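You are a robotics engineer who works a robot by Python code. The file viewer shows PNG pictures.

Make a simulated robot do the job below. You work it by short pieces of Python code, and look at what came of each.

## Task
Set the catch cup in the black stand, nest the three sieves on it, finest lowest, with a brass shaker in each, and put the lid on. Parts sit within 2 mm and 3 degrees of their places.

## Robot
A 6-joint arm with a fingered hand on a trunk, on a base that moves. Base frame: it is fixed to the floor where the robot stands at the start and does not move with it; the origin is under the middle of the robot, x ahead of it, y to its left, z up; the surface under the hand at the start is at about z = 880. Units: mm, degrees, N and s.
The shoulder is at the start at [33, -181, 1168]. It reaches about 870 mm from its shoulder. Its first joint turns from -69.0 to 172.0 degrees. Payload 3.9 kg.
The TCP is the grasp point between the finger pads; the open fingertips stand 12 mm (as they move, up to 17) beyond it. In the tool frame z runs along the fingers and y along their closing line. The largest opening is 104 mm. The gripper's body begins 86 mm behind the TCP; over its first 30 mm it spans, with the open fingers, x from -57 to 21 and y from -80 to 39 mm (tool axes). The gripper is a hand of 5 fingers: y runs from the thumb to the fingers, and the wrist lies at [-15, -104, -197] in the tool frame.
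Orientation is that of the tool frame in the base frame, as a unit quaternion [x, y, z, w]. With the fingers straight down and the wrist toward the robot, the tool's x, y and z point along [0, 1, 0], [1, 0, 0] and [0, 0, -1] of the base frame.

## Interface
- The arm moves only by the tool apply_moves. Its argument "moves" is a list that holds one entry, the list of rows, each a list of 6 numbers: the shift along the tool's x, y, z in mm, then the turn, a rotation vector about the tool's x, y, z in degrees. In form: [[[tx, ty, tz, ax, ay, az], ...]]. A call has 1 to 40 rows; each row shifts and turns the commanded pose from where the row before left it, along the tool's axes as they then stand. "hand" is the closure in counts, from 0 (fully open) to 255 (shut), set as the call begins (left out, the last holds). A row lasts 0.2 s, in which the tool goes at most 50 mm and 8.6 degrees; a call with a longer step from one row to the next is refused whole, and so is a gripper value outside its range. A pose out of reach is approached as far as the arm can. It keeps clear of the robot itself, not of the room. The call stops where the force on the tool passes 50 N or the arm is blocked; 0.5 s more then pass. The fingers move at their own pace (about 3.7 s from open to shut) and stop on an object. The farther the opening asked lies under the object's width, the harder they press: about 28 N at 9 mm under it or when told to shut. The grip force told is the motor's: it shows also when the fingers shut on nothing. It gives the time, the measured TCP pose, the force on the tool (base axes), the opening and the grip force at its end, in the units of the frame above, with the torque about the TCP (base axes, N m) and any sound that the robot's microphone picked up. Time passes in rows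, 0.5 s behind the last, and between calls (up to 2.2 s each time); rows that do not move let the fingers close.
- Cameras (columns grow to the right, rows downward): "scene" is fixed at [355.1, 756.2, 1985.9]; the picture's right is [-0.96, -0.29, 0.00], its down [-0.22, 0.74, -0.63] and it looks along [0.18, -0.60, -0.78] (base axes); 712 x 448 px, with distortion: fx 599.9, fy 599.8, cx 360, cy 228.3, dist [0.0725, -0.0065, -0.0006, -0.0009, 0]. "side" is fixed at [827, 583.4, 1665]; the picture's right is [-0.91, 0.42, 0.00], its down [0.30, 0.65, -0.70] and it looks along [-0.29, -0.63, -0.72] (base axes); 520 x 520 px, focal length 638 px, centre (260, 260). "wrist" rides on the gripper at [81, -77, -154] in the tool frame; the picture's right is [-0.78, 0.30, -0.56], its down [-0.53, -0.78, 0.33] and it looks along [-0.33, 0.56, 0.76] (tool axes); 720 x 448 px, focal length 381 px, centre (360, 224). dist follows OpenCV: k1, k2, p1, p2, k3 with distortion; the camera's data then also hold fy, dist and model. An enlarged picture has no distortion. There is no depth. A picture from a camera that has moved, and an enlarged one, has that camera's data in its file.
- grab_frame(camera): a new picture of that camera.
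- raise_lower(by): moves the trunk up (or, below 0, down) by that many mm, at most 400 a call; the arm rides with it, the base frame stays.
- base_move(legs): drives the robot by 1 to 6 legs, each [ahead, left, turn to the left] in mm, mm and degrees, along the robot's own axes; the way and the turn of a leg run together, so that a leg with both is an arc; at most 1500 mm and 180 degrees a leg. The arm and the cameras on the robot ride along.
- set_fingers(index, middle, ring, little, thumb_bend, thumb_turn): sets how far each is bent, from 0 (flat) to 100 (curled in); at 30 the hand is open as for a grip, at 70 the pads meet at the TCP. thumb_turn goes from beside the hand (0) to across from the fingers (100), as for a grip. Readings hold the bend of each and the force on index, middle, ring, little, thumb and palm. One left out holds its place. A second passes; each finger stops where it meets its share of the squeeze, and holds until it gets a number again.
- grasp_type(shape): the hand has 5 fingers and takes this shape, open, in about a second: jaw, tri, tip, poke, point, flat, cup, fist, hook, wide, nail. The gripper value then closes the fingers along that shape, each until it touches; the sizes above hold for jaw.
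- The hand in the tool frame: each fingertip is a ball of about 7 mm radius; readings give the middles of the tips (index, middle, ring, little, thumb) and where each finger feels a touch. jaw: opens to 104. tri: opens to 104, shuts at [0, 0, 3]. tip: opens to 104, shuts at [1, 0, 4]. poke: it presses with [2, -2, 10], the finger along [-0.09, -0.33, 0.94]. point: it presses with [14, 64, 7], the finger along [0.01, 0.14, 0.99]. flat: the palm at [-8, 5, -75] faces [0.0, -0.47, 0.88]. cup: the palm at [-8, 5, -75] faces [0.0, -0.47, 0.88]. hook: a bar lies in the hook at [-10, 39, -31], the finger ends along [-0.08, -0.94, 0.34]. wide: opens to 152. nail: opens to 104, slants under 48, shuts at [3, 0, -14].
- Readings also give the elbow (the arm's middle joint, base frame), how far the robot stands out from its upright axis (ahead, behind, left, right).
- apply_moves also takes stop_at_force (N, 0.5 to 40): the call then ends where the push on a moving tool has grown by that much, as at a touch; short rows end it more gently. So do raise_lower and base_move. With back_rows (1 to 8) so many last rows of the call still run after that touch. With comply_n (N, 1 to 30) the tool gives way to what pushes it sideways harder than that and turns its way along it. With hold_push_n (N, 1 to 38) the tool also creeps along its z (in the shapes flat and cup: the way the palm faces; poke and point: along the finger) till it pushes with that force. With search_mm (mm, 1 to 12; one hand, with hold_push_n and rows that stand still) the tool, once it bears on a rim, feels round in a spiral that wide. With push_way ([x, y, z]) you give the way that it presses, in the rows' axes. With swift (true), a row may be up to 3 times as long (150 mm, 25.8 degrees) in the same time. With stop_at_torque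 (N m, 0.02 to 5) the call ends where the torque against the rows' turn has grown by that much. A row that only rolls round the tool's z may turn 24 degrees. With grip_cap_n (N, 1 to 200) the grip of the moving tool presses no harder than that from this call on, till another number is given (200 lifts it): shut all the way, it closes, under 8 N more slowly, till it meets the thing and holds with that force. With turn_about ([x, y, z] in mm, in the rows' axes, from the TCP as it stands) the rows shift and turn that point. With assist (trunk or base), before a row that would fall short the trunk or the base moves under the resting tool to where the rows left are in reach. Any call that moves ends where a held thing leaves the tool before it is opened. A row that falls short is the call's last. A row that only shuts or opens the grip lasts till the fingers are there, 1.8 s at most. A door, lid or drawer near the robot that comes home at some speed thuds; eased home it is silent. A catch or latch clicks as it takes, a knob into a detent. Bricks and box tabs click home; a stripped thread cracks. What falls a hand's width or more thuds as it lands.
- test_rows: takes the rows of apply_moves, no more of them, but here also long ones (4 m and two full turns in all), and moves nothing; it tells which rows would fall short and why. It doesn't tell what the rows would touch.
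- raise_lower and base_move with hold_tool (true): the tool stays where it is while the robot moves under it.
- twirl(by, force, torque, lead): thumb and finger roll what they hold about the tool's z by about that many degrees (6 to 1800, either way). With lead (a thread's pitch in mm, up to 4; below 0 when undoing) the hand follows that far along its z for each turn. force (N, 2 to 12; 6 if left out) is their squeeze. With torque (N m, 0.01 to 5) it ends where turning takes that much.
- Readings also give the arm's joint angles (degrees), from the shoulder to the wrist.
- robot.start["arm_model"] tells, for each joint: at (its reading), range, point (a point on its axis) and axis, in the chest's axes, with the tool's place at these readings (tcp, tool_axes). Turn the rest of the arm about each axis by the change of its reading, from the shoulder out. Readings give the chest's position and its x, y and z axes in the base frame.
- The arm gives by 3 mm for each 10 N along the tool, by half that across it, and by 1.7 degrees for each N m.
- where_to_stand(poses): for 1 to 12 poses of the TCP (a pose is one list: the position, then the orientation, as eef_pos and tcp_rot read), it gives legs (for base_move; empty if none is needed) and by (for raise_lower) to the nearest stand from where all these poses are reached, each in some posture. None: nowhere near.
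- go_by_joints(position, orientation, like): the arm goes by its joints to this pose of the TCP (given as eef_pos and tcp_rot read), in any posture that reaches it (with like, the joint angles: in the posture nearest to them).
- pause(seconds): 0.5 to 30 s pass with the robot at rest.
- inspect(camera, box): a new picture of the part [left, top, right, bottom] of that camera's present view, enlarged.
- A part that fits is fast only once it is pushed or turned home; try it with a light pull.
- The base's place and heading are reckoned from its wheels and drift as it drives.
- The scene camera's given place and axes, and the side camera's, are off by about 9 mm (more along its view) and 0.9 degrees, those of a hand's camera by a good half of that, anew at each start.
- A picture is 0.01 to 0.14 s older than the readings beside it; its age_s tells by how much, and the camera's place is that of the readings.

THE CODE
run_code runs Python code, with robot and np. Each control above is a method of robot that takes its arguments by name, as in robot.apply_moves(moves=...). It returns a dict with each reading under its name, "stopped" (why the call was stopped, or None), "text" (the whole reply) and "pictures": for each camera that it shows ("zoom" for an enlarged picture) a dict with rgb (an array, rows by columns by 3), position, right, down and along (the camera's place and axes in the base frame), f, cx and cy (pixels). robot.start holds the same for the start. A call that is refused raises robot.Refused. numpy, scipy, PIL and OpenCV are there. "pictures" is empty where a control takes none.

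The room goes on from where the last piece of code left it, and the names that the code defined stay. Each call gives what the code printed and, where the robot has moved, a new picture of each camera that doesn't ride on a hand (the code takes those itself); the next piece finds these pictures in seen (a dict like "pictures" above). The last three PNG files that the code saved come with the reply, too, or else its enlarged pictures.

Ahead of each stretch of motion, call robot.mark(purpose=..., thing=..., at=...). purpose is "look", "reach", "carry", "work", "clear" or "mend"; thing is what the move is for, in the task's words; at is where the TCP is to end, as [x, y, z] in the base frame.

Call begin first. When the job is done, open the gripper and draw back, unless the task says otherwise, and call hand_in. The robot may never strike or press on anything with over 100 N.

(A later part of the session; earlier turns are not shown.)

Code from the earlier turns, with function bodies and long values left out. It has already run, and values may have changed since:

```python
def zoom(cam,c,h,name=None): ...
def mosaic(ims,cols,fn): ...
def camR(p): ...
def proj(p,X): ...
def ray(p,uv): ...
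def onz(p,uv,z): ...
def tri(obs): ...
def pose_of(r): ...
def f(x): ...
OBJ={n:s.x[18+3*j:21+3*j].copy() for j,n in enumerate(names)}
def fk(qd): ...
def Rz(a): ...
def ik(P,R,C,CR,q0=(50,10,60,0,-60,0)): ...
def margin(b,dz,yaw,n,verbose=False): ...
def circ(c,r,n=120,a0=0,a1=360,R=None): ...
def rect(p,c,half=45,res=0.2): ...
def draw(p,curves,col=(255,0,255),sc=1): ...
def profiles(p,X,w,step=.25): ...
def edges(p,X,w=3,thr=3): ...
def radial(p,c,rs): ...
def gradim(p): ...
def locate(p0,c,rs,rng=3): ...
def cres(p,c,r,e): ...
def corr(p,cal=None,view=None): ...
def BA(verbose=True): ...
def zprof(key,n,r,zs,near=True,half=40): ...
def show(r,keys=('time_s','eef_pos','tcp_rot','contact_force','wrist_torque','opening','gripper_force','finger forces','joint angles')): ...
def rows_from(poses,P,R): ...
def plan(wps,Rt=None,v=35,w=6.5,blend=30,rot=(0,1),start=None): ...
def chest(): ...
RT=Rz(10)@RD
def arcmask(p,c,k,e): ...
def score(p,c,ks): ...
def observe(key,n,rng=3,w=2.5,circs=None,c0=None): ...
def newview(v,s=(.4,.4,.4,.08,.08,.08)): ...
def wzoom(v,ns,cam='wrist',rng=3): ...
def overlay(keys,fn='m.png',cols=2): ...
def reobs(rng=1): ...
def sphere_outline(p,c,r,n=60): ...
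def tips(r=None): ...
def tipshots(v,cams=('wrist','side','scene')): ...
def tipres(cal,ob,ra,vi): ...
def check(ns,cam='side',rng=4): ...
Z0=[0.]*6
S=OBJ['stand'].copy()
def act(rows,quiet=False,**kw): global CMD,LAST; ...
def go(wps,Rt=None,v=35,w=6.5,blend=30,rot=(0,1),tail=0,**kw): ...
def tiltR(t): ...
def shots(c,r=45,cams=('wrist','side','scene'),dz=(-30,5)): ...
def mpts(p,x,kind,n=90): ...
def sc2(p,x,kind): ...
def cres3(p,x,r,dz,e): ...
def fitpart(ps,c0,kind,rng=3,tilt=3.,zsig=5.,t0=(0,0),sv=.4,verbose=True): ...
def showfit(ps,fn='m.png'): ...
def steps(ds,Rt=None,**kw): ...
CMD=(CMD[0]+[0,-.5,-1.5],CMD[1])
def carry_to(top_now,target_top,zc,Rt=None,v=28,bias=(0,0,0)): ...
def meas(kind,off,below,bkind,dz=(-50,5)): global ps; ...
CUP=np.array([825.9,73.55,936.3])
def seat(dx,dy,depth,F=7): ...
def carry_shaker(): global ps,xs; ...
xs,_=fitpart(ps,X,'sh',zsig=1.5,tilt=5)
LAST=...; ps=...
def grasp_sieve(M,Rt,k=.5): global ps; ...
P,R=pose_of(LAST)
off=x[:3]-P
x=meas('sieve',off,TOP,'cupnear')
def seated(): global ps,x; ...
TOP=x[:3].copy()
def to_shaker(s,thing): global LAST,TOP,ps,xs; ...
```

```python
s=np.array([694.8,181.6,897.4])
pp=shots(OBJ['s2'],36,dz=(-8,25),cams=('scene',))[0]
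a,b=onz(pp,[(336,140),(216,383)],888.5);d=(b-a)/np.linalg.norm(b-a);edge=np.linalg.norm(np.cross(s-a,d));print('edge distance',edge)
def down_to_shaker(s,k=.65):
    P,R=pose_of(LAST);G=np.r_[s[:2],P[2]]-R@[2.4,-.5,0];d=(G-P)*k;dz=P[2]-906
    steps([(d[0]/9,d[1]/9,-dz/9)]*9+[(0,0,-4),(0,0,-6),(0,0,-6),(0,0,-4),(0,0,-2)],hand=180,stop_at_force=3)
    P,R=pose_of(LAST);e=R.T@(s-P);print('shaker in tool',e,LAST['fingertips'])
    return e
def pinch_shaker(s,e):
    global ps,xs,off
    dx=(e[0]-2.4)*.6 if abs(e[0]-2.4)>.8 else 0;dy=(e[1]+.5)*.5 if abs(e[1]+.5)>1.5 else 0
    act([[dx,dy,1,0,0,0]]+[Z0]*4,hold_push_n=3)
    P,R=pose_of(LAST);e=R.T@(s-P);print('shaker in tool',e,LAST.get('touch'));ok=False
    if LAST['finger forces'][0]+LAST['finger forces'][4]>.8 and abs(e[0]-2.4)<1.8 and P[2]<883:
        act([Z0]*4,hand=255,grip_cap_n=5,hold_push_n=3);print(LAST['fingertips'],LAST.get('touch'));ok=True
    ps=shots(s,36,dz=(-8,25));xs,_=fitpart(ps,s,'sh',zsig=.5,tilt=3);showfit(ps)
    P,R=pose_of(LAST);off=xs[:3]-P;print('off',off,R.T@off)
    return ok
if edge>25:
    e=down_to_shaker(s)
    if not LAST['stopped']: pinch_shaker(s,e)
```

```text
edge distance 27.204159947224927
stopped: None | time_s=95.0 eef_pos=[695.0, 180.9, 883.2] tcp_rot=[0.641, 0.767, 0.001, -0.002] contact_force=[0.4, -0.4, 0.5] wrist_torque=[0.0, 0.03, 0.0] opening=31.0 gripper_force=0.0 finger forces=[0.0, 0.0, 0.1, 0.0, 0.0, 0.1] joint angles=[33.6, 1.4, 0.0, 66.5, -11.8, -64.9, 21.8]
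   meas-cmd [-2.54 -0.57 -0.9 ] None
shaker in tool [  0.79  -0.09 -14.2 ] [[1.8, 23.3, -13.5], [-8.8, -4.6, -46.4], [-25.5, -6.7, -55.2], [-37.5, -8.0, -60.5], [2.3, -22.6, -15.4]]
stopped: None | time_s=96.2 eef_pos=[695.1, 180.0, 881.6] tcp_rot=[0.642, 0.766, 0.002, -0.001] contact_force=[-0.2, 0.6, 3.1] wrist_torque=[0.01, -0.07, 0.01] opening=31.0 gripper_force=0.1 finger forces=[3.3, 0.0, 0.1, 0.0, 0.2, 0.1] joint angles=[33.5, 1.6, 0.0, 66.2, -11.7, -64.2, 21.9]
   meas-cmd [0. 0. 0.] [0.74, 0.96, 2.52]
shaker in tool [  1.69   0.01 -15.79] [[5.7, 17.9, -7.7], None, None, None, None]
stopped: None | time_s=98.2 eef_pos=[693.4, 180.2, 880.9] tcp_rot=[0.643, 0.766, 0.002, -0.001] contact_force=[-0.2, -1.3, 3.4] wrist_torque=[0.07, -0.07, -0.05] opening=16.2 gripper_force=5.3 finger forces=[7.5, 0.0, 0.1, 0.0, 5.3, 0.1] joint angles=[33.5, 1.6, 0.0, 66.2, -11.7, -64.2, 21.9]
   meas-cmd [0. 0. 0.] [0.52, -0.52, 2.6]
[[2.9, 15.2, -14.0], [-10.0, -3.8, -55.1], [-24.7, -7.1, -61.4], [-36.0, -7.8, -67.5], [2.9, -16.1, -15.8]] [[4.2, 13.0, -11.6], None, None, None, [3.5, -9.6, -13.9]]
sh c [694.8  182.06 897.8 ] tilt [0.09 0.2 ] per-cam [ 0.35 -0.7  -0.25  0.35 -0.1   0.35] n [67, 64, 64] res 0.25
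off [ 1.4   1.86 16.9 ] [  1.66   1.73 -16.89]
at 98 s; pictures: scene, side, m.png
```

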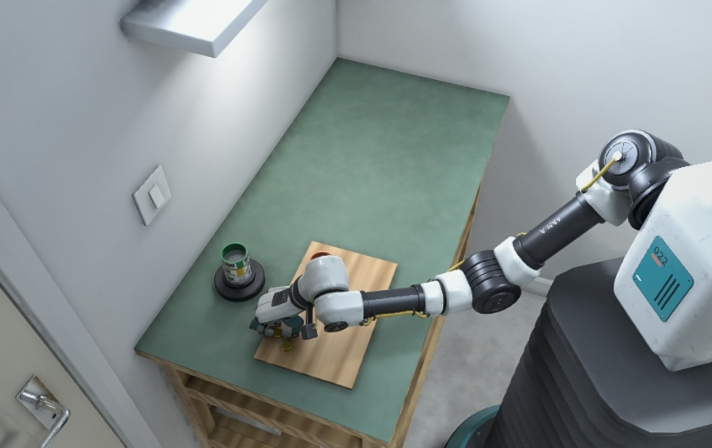

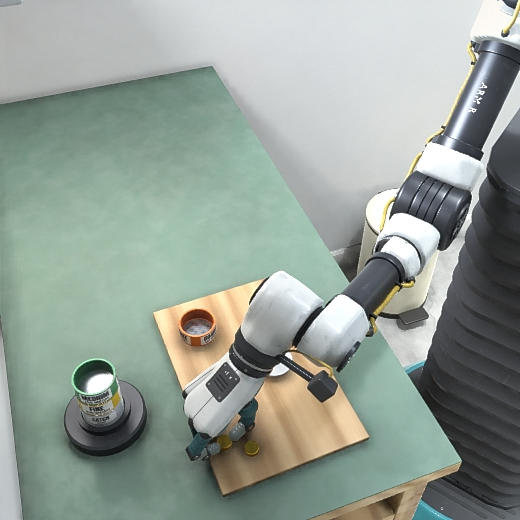

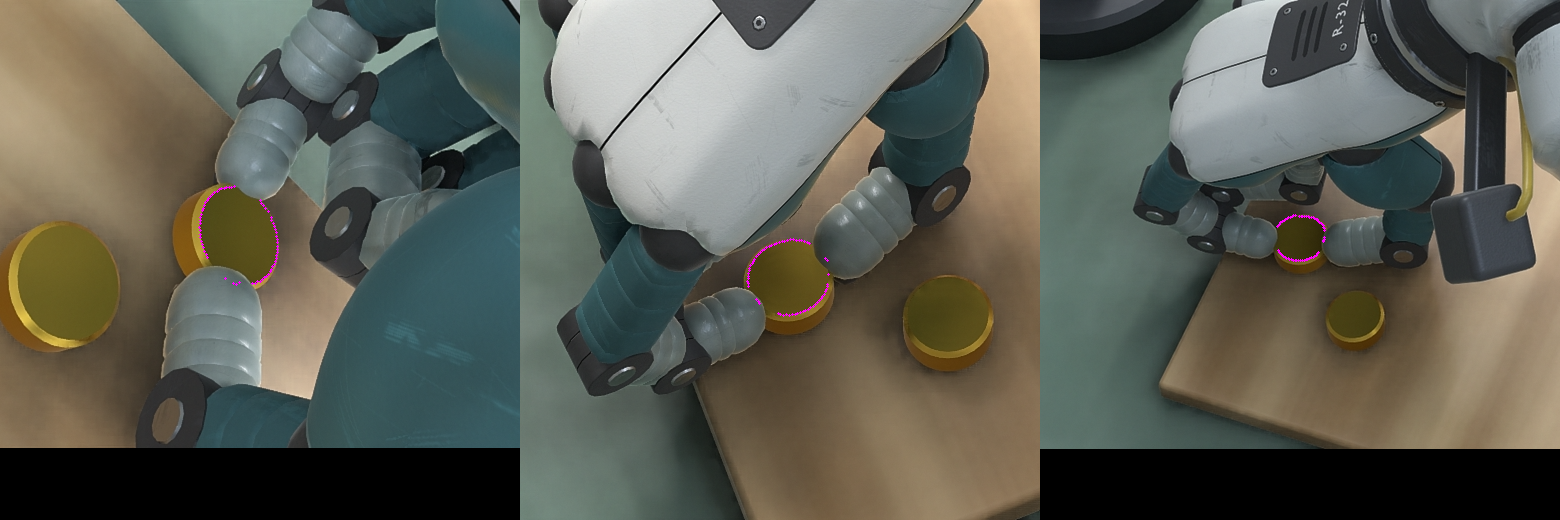

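```python
def carry_shaker():
    global ps,xs,off
    off=CMD[1]@[2.4,-.3,-15.5]
    G=np.r_[(TOP-off)[:2],TOP[2]+1]
    robot.mark(purpose='carry',thing='brass shaker',at=list(G-[0,0,5]))
    P=CMD[0];zc=G[2]+18;u=(G-P)[:2];u/=np.linalg.norm(u)
    rows=[[0,0,-5,0,0,0]]+[[0,0,-8,0,0,0]]*2
    rows+=plan([(P[0],P[1],945),np.r_[G[:2]-u*95,zc],(G[0],G[1],zc),G],None,v=24,blend=30,start=(P+CMD[1]@[0,0,-21],CMD[1]))+[Z0]*2
    act(rows)
    P,R=pose_of(LAST);print(LAST['fingertips'],LAST.get('touch'))
    ps=shots(P+off,36,dz=(-25,15));xs,_=fitpart(ps,P+off,'sh',zsig=1.5,tilt=5);showfit(ps);print(xs[:3]-TOP)
carry_shaker()
```

```text
stopped: None | time_s=101.6 eef_pos=[827.3, 71.9, 983.5] tcp_rot=[0.643, 0.766, 0.002, -0.002] contact_force=[0.7, -0.1, 0.8] wrist_torque=[0.01, 0.05, -0.01] opening=15.9 gripper_force=5.3 finger forces=[4.3, 0.0, 0.0, 0.0, 4.2, 0.0] joint angles=[59.0, 17.1, 0.0, 37.9, 4.3, -60.7, 7.9]
   meas-cmd [ 2.    1.07 -1.89] [-0.38, 0.22, -0.2]
[[2.9, 15.2, -14.0], [-8.9, -3.3, -57.2], [-25.6, -5.3, -63.7], [-36.8, -6.4, -68.2], [1.7, -16.4, -14.5]] [[2.9, 10.5, -13.3], None, None, None, [3.4, -9.4, -13.8]]
sh c [827.81  72.98 998.9 ] tilt [-1.11  1.08] per-cam [ 0.25 -0.41 -0.24  0.25 -0.01  0.16] n [61, 64, 62] res 0.27
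[ 3.24 -0.09 14.51]
at 102 s; pictures: scene, side, m.png
```

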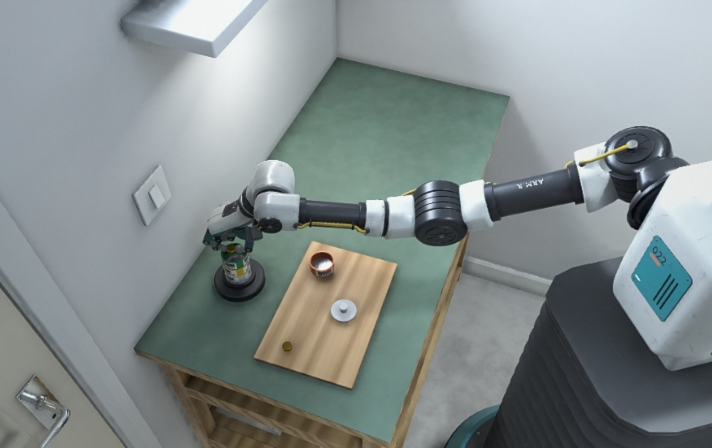

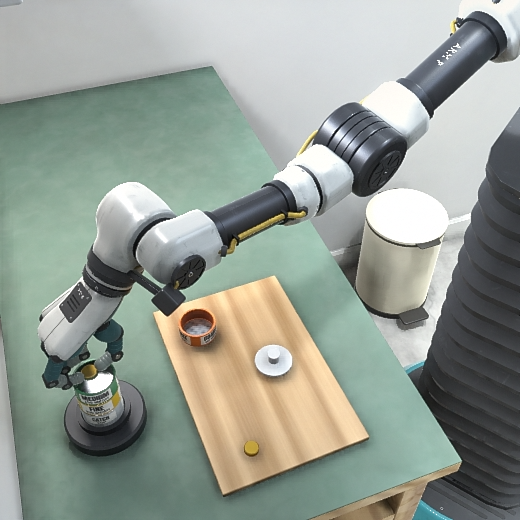

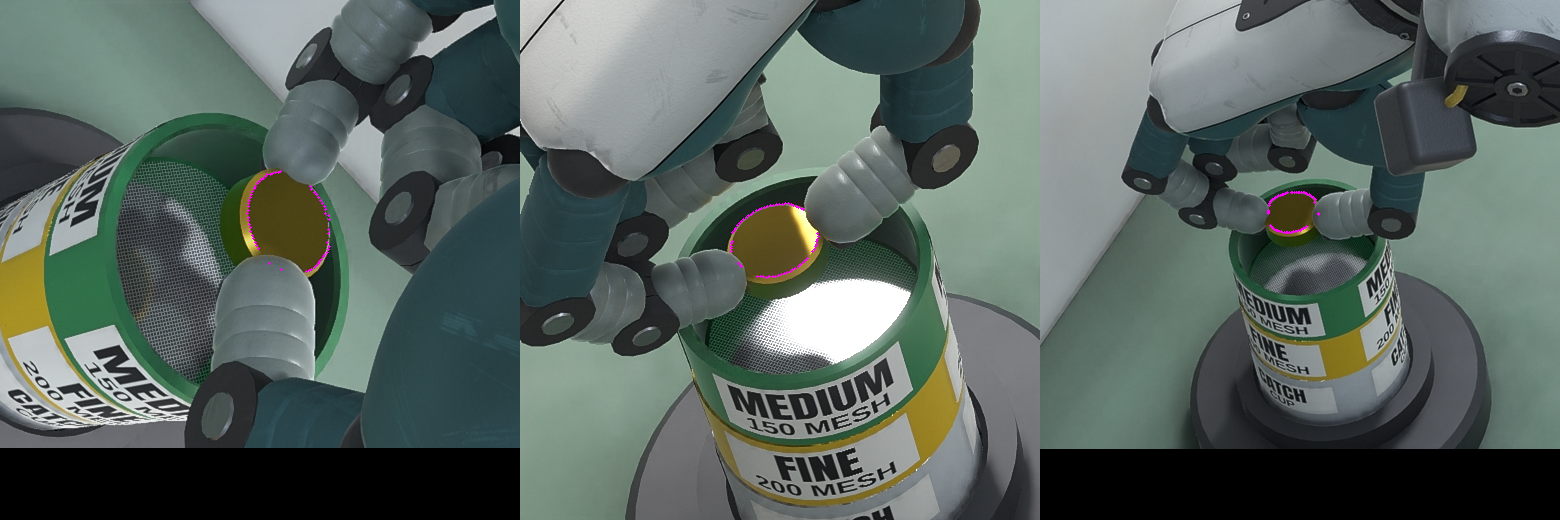

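```python
def drop_in(dx,dy):
    global ps
    dz=pose_of(LAST)[0][2]-(TOP[2]-4.5)+1.2
    steps([(dx*.5,dy*.5,-dz*.45),(dx*.5,dy*.5,-dz*.35),(0,0,-dz*.2)],stop_at_force=2.5)
    robot.mark(purpose='clear',thing='brass shaker',at=list(CMD[0]+[0,0,30]))
    act([Z0]*1,hand=185)
    ps=shots(TOP,36,dz=(-25,15));showfit(ps)
drop_in(-2,0)
```

```text
stopped: None | time_s=103.0 eef_pos=[825.9, 72.0, 977.9] tcp_rot=[0.643, 0.766, 0.002, -0.002] contact_force=[0.0, -0.4, -0.3] wrist_torque=[0.03, 0.0, -0.01] opening=15.9 gripper_force=4.8 finger forces=[4.3, 0.0, 0.0, 0.1, 4.1, 0.0] joint angles=[58.1, 17.1, 0.0, 38.6, 4.3, -60.5, 8.1]
   meas-cmd [ 2.6   1.17 -2.67] None
stopped: None | time_s=104.4 eef_pos=[825.9, 71.9, 978.0] tcp_rot=[0.643, 0.766, 0.002, -0.002] contact_force=[-1.0, 0.7, 0.2] wrist_torque=[0.02, 0.02, -0.02] opening=28.8 gripper_force=0.2 finger forces=[0.0, 0.1, 0.1, 0.0, 0.0, 0.1] joint angles=[58.1, 17.1, 0.0, 38.6, 4.3, -60.5, 8.1]
   meas-cmd [ 2.6   1.07 -2.57] [-0.12, 0.03, -0.22]
at 104 s; pictures: scene, side, m.png
```

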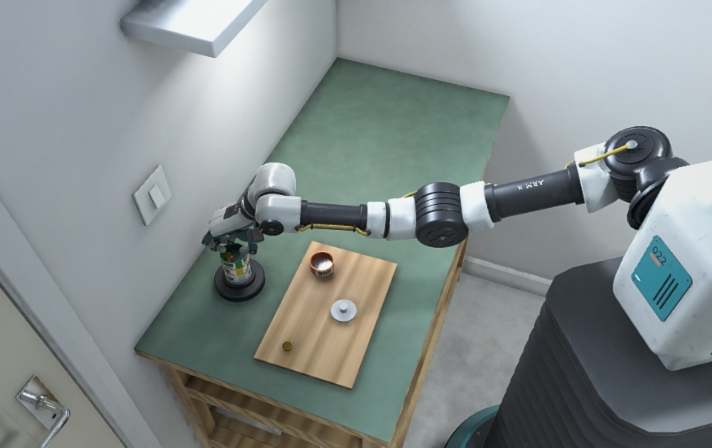

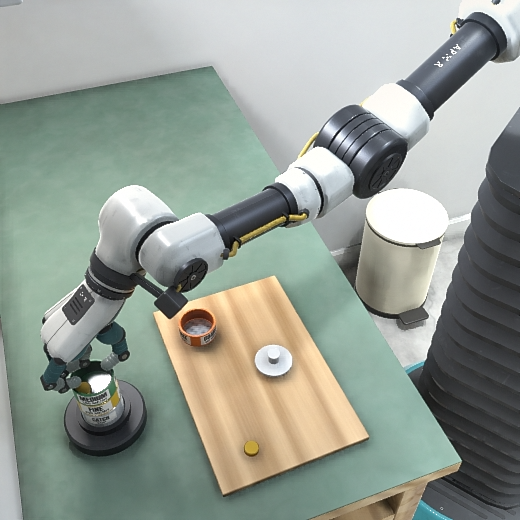

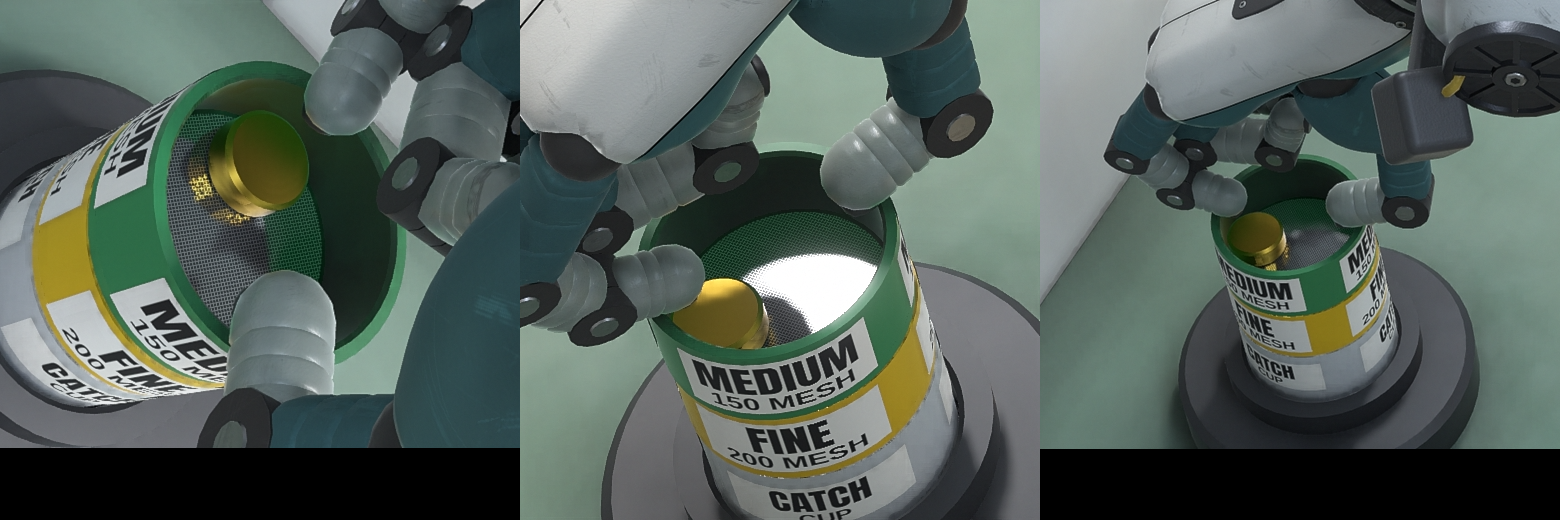

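```python
X=onz(ps[0],(367,160),TOP[2]-13.5)[0];xs,_=fitpart(ps,X,'sh',zsig=1.5,tilt=5);print(xs[:3]-TOP)
CMD=(CMD[0]+[1.3,.5,-1.8],CMD[1])
M=OBJ['coarse'].copy()
if xs[2]-TOP[2]<-11 and np.linalg.norm(xs[3:])<5:
    wps=[(CMD[0][0],CMD[0][1],1012),(M[0]+35,M[1]+16,1008),(M[0]+.5,M[1],950)]
    robot.mark(purpose='reach',thing='coarse sieve',at=[M[0],M[1],912])
    go(wps,RT,v=30,blend=22,hand=150)
    LAST=robot.grasp_type(shape='tri');show(LAST)
    ps=shots(M,40);xf,_=fitpart(ps,M,'sieve',rng=4,zsig=.2);showfit(ps)
    ps=shots(TOP,40,cams=('side','scene'));x,_=fitpart(ps,TOP,'rim',zsig=.2);TOP=x[:3];showfit(ps,'m2.png')
```

```text
sh c [841.08  75.92 972.52] tilt [-0.21 -0.41] per-cam [ 0.6  -0.51 -0.46  0.33 -0.14  0.18] n [85, 34, 67] res 0.25
[ 16.51   2.84 -11.87]
stopped: None | time_s=107.0 eef_pos=[659.7, -6.5, 953.2] tcp_rot=[0.643, 0.766, 0.002, -0.002] contact_force=[-0.6, 0.4, 0.6] wrist_torque=[0.03, -0.01, -0.02] opening=42.5 gripper_force=0.1 finger forces=[0.0, 0.0, 0.0, 0.0, 0.0, 0.0] joint angles=[13.8, 31.1, 0.0, 101.7, 17.1, -79.7, 25.2]
   meas-cmd [ 0.45 -3.61  3.2 ] None
stopped: None | time_s=107.9 eef_pos=[659.3, -6.6, 953.4] tcp_rot=[0.643, 0.766, 0.002, -0.002] contact_force=[-0.5, -0.1, -0.6] wrist_torque=[-0.03, -0.01, 0.0] opening=96.6 gripper_force=0.0 finger forces=[0.0, 0.0, 0.0, 0.0, 0.0, 0.0] joint angles=[13.7, 31.1, 0.0, 101.8, 17.1, -79.8, 25.2]
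sieve c [658.89  -2.53 919.83] tilt [ 0.01 -0.01] per-cam [ 0.34  0.1  -0.06 -0.06 -0.27 -0.04] n [90, 47, 34, 87, 48, 34, 88, 48, 32] res 0.04
rim c [826.88  73.21 984.39] tilt [-0.02 -0.02] per-cam [-0.02 -0.02  0.02  0.02] n [90, 48, 87, 47] res 0.01
at 108 s; pictures: scene, side, m.png, m2.png
```

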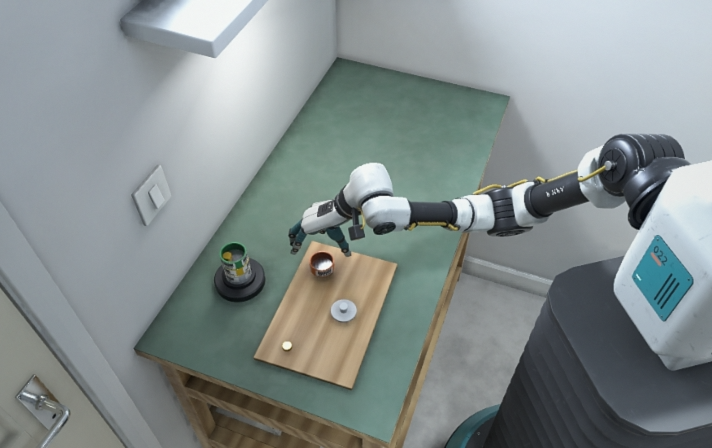

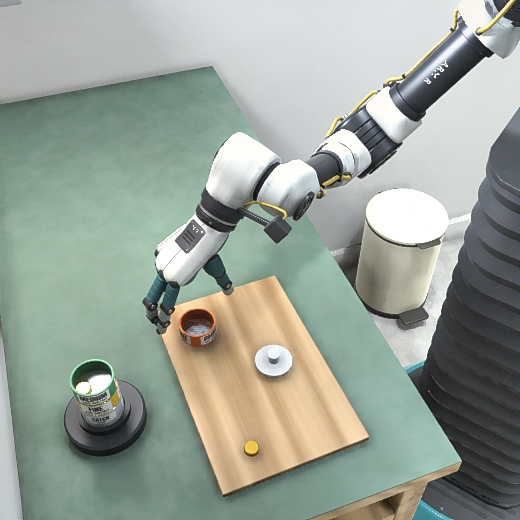

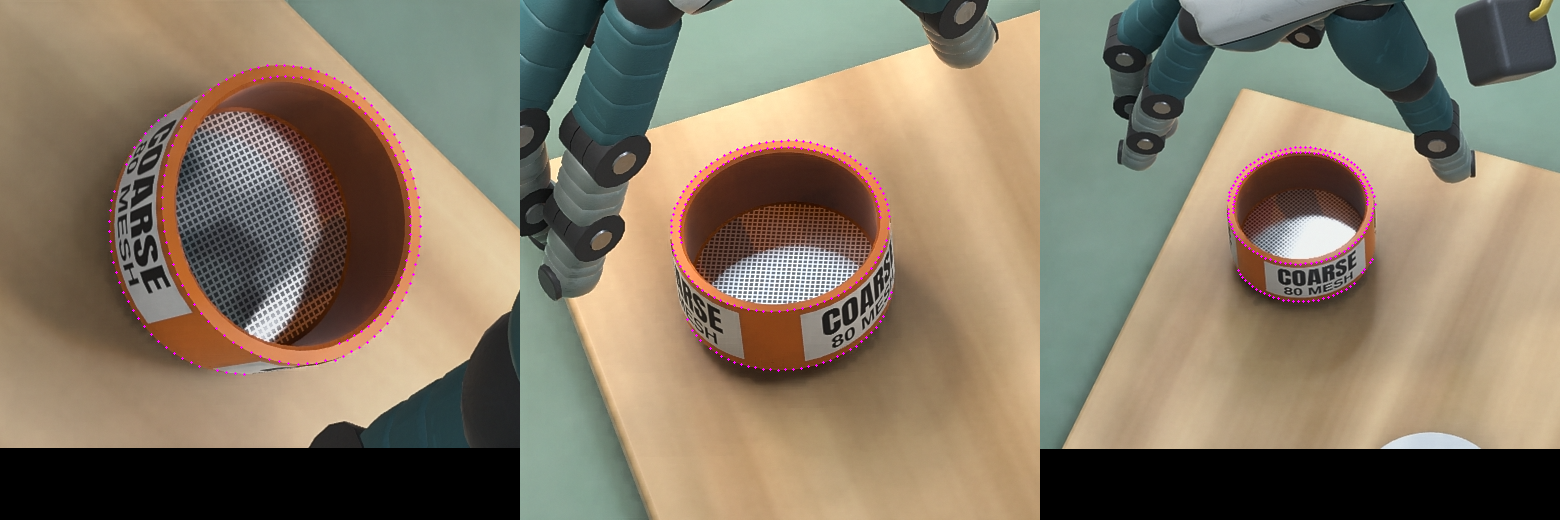

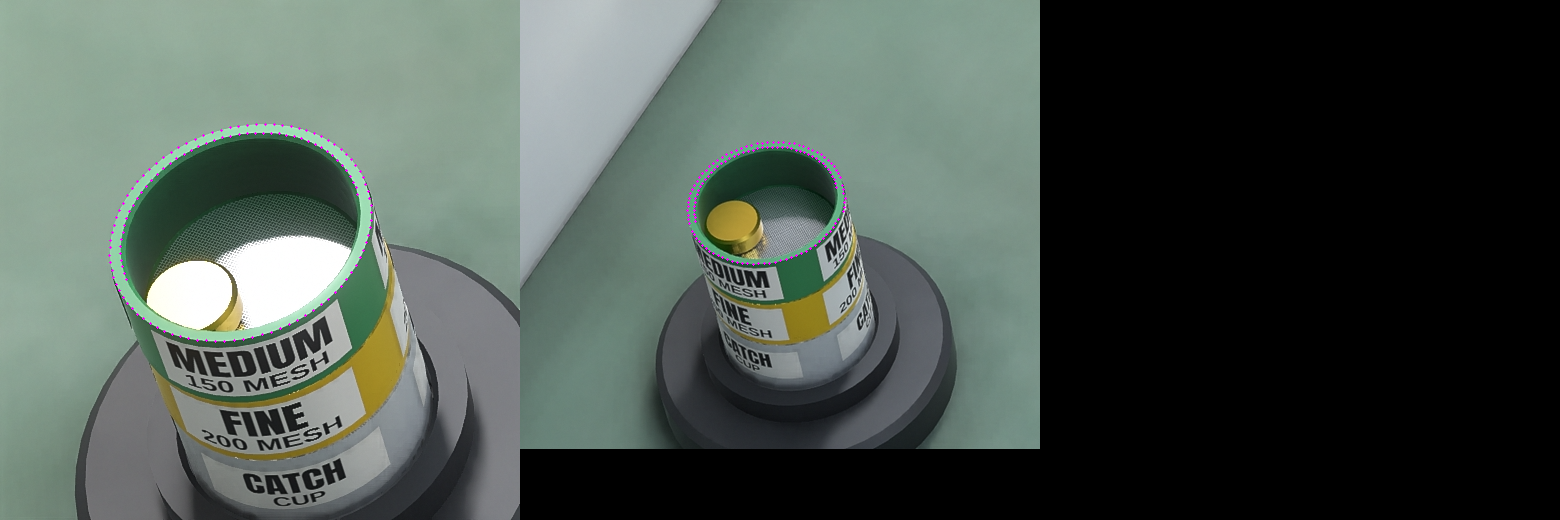

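```python
M=np.array([658.9,-2.7,919.4])
xf=grasp_sieve(M,RT,k=.75)
if xf is not None and min(LAST['finger forces'][:2])>2 and np.linalg.norm(xf[3:])<2.5:
    robot.mark(purpose='carry',thing='coarse sieve',at=[827,74,1001])
    off=carry_to(xf[:3],TOP+[-.4,.2,36],1028,RT,bias=(-.7,-.5,0))
    x=meas('sieve',off,TOP,'cupnear')
```

```text
stopped: None | time_s=110.1 eef_pos=[660.3, -0.5, 910.1] tcp_rot=[0.643, 0.766, 0.002, -0.002] contact_force=[0.1, 0.0, 0.5] wrist_torque=[0.03, -0.01, -0.01] opening=72.3 gripper_force=0.1 finger forces=[0.0, 0.0, 0.0, 0.0, 0.1, 0.0] joint angles=[12.2, 27.5, 0.0, 96.8, 13.8, -73.6, 23.6]
   meas-cmd [ 0.76 -0.64  1.2 ] None
sieve in tool [-1.87 -1.76 -9.31]
stopped: None | time_s=112.5 eef_pos=[660.3, -0.5, 909.8] tcp_rot=[0.643, 0.766, 0.002, -0.002] contact_force=[-0.3, -1.1, 0.4] wrist_torque=[-0.01, 0.01, -0.03] opening=45.8 gripper_force=12.5 finger forces=[5.4, 6.8, 0.0, 0.0, 12.2, 0.1] joint angles=[12.2, 27.5, 0.0, 96.8, 13.7, -73.6, 23.6]
   meas-cmd [ 0.76 -0.64  0.9 ] [0.01, -0.03, 0.02]
sieve c [656.97  -4.44 919.41] tilt [ 0.   -0.35] per-cam [-0.26 -1.3   0.04  0.59  0.22  0.7 ] n [60, 26, 16, 63, 36, 27, 74, 44, 35] res 0.22
[[8.3, 27.0, 3.4], [-9.2, 27.2, 3.6], [-25.3, -7.4, -63.5], [-35.3, -8.0, -69.5], [-0.3, -35.4, 3.6]] [[6.7, 22.6, 4.6], [-8.1, 23.3, 4.0], None, None, [0.2, -29.8, 3.1]]
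stopped: None | time_s=116.4 eef_pos=[831.1, 74.6, 1013.2] tcp_rot=[0.642, 0.766, -0.002, 0.0] contact_force=[-1.1, 0.2, -0.1] wrist_torque=[-0.01, 0.02, 0.01] opening=45.7 gripper_force=11.9 finger forces=[5.5, 6.4, 0.0, 0.1, 11.7, 0.0] joint angles=[61.4, 16.9, 0.0, 38.9, 3.4, -64.2, 7.7]
   meas-cmd [ 1.99 -2.2   2.44] [0.27, 0.17, -0.21]
sieve c [ 827.81   73.15 1023.62] tilt [ 0.21 -0.12] per-cam [-0.83 -1.12  0.63  0.57  0.2   0.55] n [67, 28, 28, 90, 47, 31, 70, 42, 30] res 0.24
cupnear c [826.05  74.73 984.37] tilt [0. 0.] per-cam [-0.61 -0.11  0.75  0.13 -0.13 -0.01] n [10, 27, 29] res 0.16
foot - below per cam
 [[ 1.61 -2.48  9.25]
 [ 1.71 -1.03  9.25]
 [ 2.16 -0.91  9.25]] 
foot - known [1.   0.05 9.23]
at 116 s; pictures: scene, side, m.png
```

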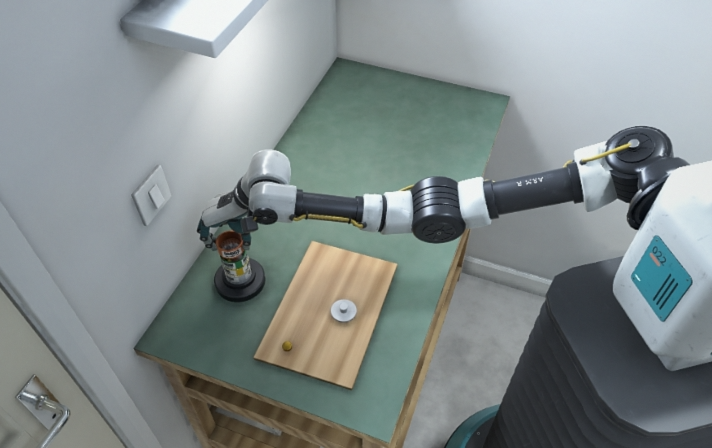

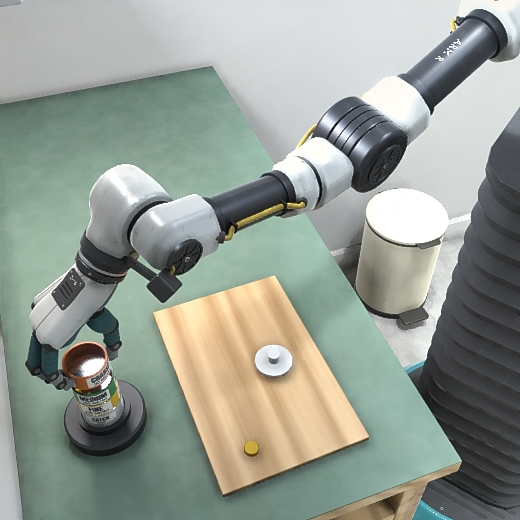

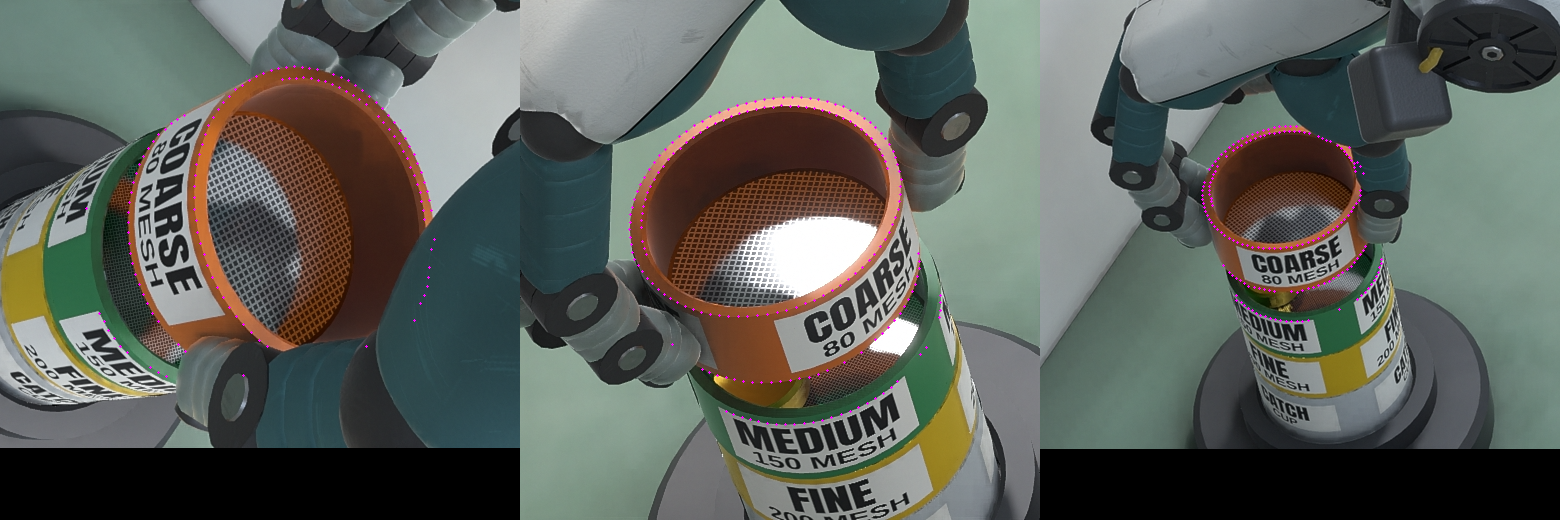

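```python
P,R=pose_of(LAST);off=x[:3]-P
steps([(-.6,0,-2),(-.5,0,-2.5),(-.2,0,-1.5),(0,0,0)])
x=meas('sieve',off,TOP,'cupnear')
```

```text
stopped: None | time_s=117.4 eef_pos=[827.9, 75.9, 1004.9] tcp_rot=[0.642, 0.766, -0.003, -0.001] contact_force=[0.0, 0.4, 0.0] wrist_torque=[0.02, 0.02, 0.02] opening=45.7 gripper_force=11.5 finger forces=[5.5, 6.4, 0.0, 0.0, 11.7, 0.0] joint angles=[60.6, 16.8, 0.0, 39.0, 3.4, -63.6, 7.9]
   meas-cmd [ 0.09 -0.9   0.14] None
sieve c [ 826.51   73.77 1015.99] tilt [0.13 0.08] per-cam [ 0.28 -0.81 -0.09  0.39 -0.19  0.42] n [62, 30, 29, 88, 47, 35, 69, 40, 31] res 0.23
cupnear c [826.43  74.15 984.35] tilt [-0.  0.] per-cam [ 0.06 -1.19  0.41  0.68 -0.47  0.51] n [20, 23, 27] res 0.25
foot - below per cam
 [[ 0.26  0.07  1.64]
 [-0.47 -0.6   1.64]
 [ 0.31 -0.41  1.64]] 
foot - known [-0.41  0.63  1.61]
at 117 s; pictures: scene, side, m.png
```

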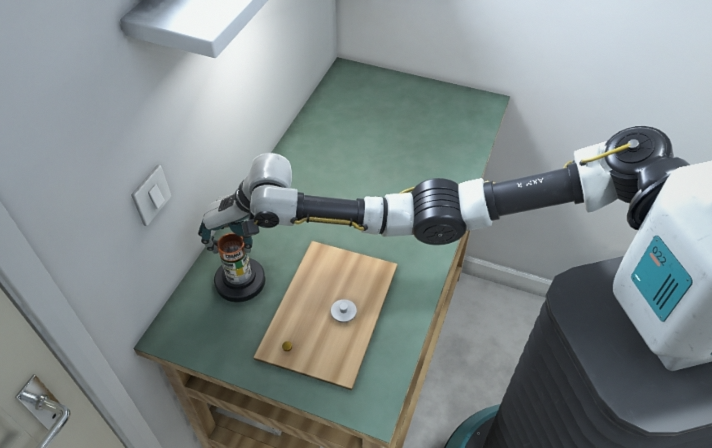

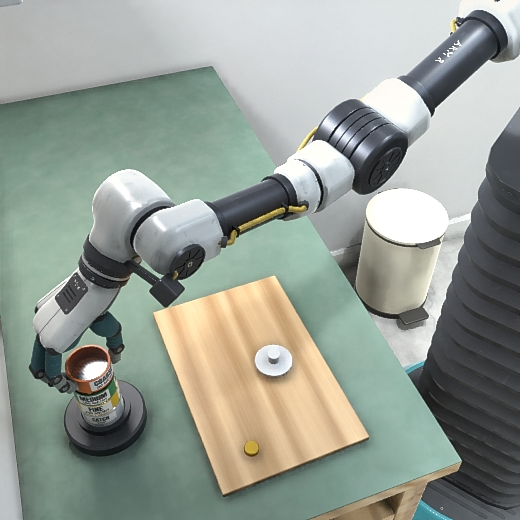

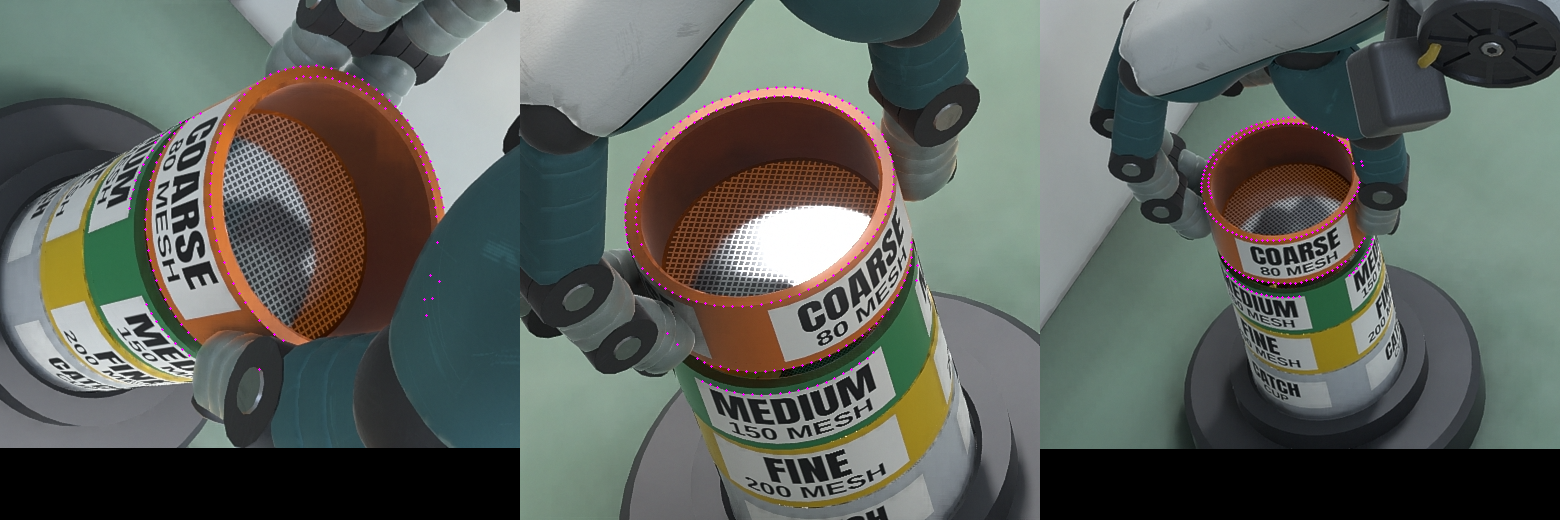

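```python
P,R=pose_of(LAST);off=x[:3]-P
steps([(-.2,0,-1.2),(-.3,0,-2),(-.3,0,-2),(-.3,0,-2),(-.1,0,-1.2),(0,0,-.8),(0,0,0),(0,0,0)],stop_at_force=7)
seated()
```

```text
stopped: None | time_s=119.1 eef_pos=[828.8, 76.6, 998.6] tcp_rot=[0.642, 0.766, -0.002, 0.0] contact_force=[0.9, -0.6, 2.1] wrist_torque=[0.01, 0.01, -0.01] opening=45.7 gripper_force=12.4 finger forces=[5.7, 6.8, 0.0, 0.1, 11.9, 0.0] joint angles=[60.0, 16.6, 0.0, 38.6, 3.3, -62.6, 8.1]
   meas-cmd [ 2.19 -0.2   3.04] [0.75, 0.22, 2.28]
rim c [ 824.96   75.95 1009.22] tilt [ 0.14 -0.04] per-cam [-0.17  1.07  0.28 -0.54 -0.11 -0.53] n [25, 24, 90, 48, 67, 36] res 0.23
vs below [-1.92  2.74 24.83] vs stand [-0.5   1.93 97.82]
at 119 s; pictures: scene, side, m.png
```

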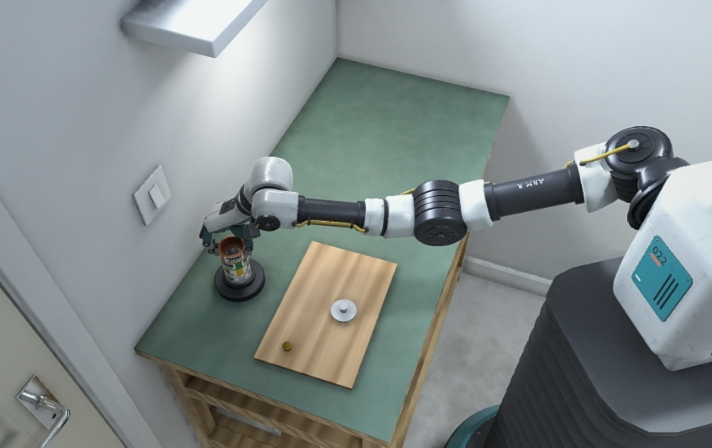

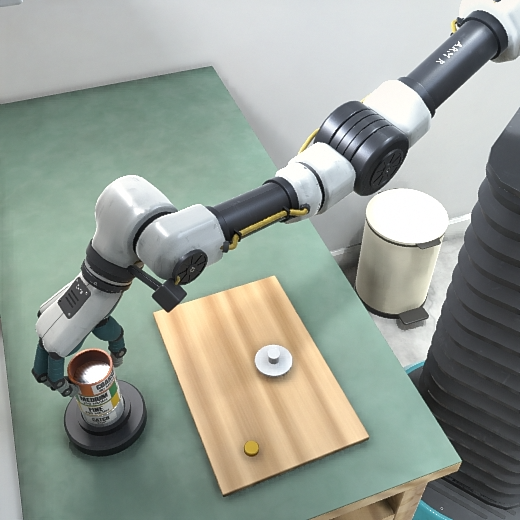

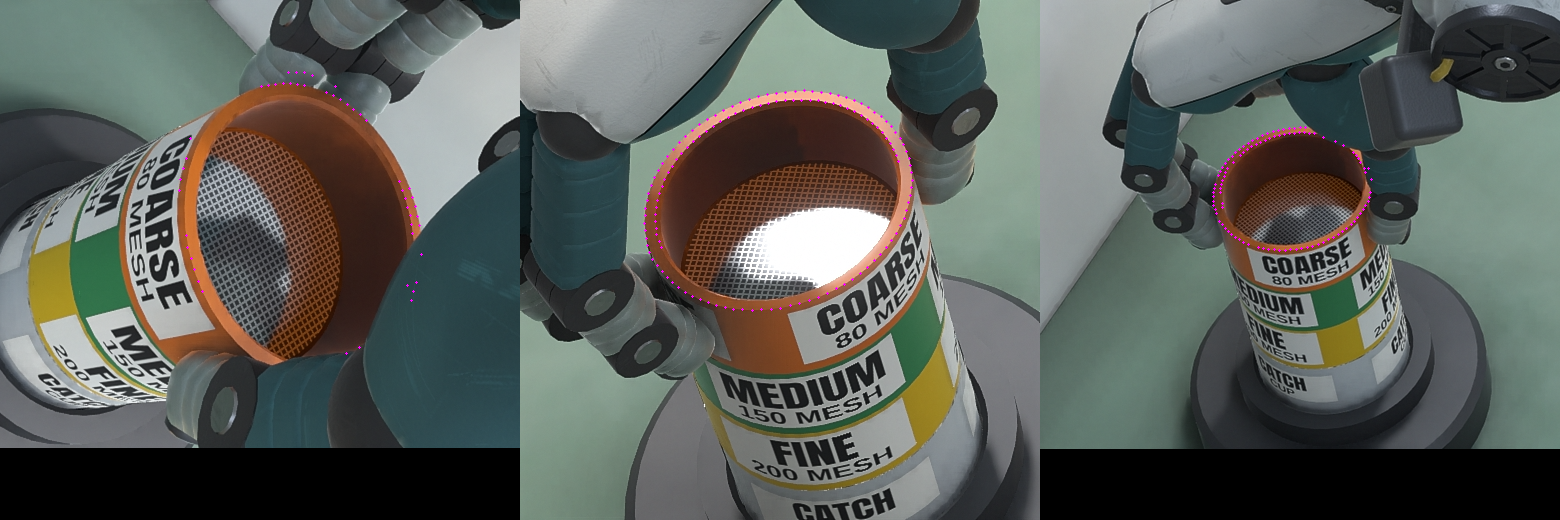

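```python
for p in ps:p['marks']=[]
x,_=fitpart(ps,[825.1,74.8,1008.4],'rim',zsig=1.5);print(x[:3]-TOP,x[:3]-S)
x,_=fitpart(ps[1:],[825.1,74.8,1008.4],'rim',zsig=.2);print(x[:3]-TOP,x[:3]-S)
```

```text
rim c [ 825.03   74.48 1007.68] tilt [-0.06  0.03] per-cam [-0.71  0.4   0.19 -0.25  0.52 -0.15] n [61, 29, 90, 47, 65, 39] res 0.2
[-1.85  1.27 23.29] [-0.43  0.45 96.27]
rim c [ 825.23   74.81 1008.41] tilt [ 0.02 -0.02] per-cam [ 0.01 -0.02 -0.01  0.02] n [90, 48, 65, 38] res 0.01
[-1.65  1.6  24.02] [-0.23  0.79 97.01]
at 119 s; pictures: none, as the robot has not moved
```

```python
TOP=x[:3].copy()
to_shaker(OBJ['s3'],'coarse sieve')
```

```text
stopped: None | time_s=120.8 eef_pos=[827.4, 77.0, 996.4] tcp_rot=[0.642, 0.766, -0.003, -0.001] contact_force=[-0.6, 0.1, 0.6] wrist_torque=[0.0, 0.0, 0.04] opening=77.1 gripper_force=0.0 finger forces=[0.0, 0.0, 0.0, 0.0, 0.0, 0.1] joint angles=[59.9, 16.6, 0.0, 38.6, 3.3, -62.6, 8.2]
   meas-cmd [0.79 0.2  0.84] [0.16, -0.04, 0.72]
stopped: None | time_s=124.4 eef_pos=[666.6, 203.5, 927.4] tcp_rot=[0.642, 0.766, -0.003, -0.001] contact_force=[-0.3, -0.1, 0.5] wrist_torque=[-0.01, 0.01, -0.01] opening=77.1 gripper_force=0.0 finger forces=[0.1, 0.0, 0.1, 0.0, 0.1, 0.0] joint angles=[32.7, -3.1, 0.0, 76.3, -15.9, -74.1, 20.8]
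   meas-cmd [-0.38  0.28  2.4 ] None
stopped: None | time_s=125.3 eef_pos=[666.8, 203.5, 927.8] tcp_rot=[0.642, 0.766, -0.002, 0.0] contact_force=[-0.5, 0.4, -0.5] wrist_torque=[0.0, -0.03, -0.01] opening=93.4 gripper_force=0.0 finger forces=[0.0, 0.0, 0.1, 0.1, 0.0, 0.1] joint angles=[32.7, -3.1, 0.0, 76.3, -15.9, -74.1, 20.8]
sh c [666.48 204.9  897.41] tilt [ 0. -0.] per-cam [ 0.89 -1.22 -0.46  0.61 -0.43  0.62] n [77, 88, 85] res 0.23
rim c [ 825.07   74.52 1008.44] tilt [-0.09 -0.01] per-cam [-0.04 -0.01  0.04  0.01] n [89, 48, 90, 47] res 0.02
at 125 s; pictures: scene, side, m.png, m2.png
```

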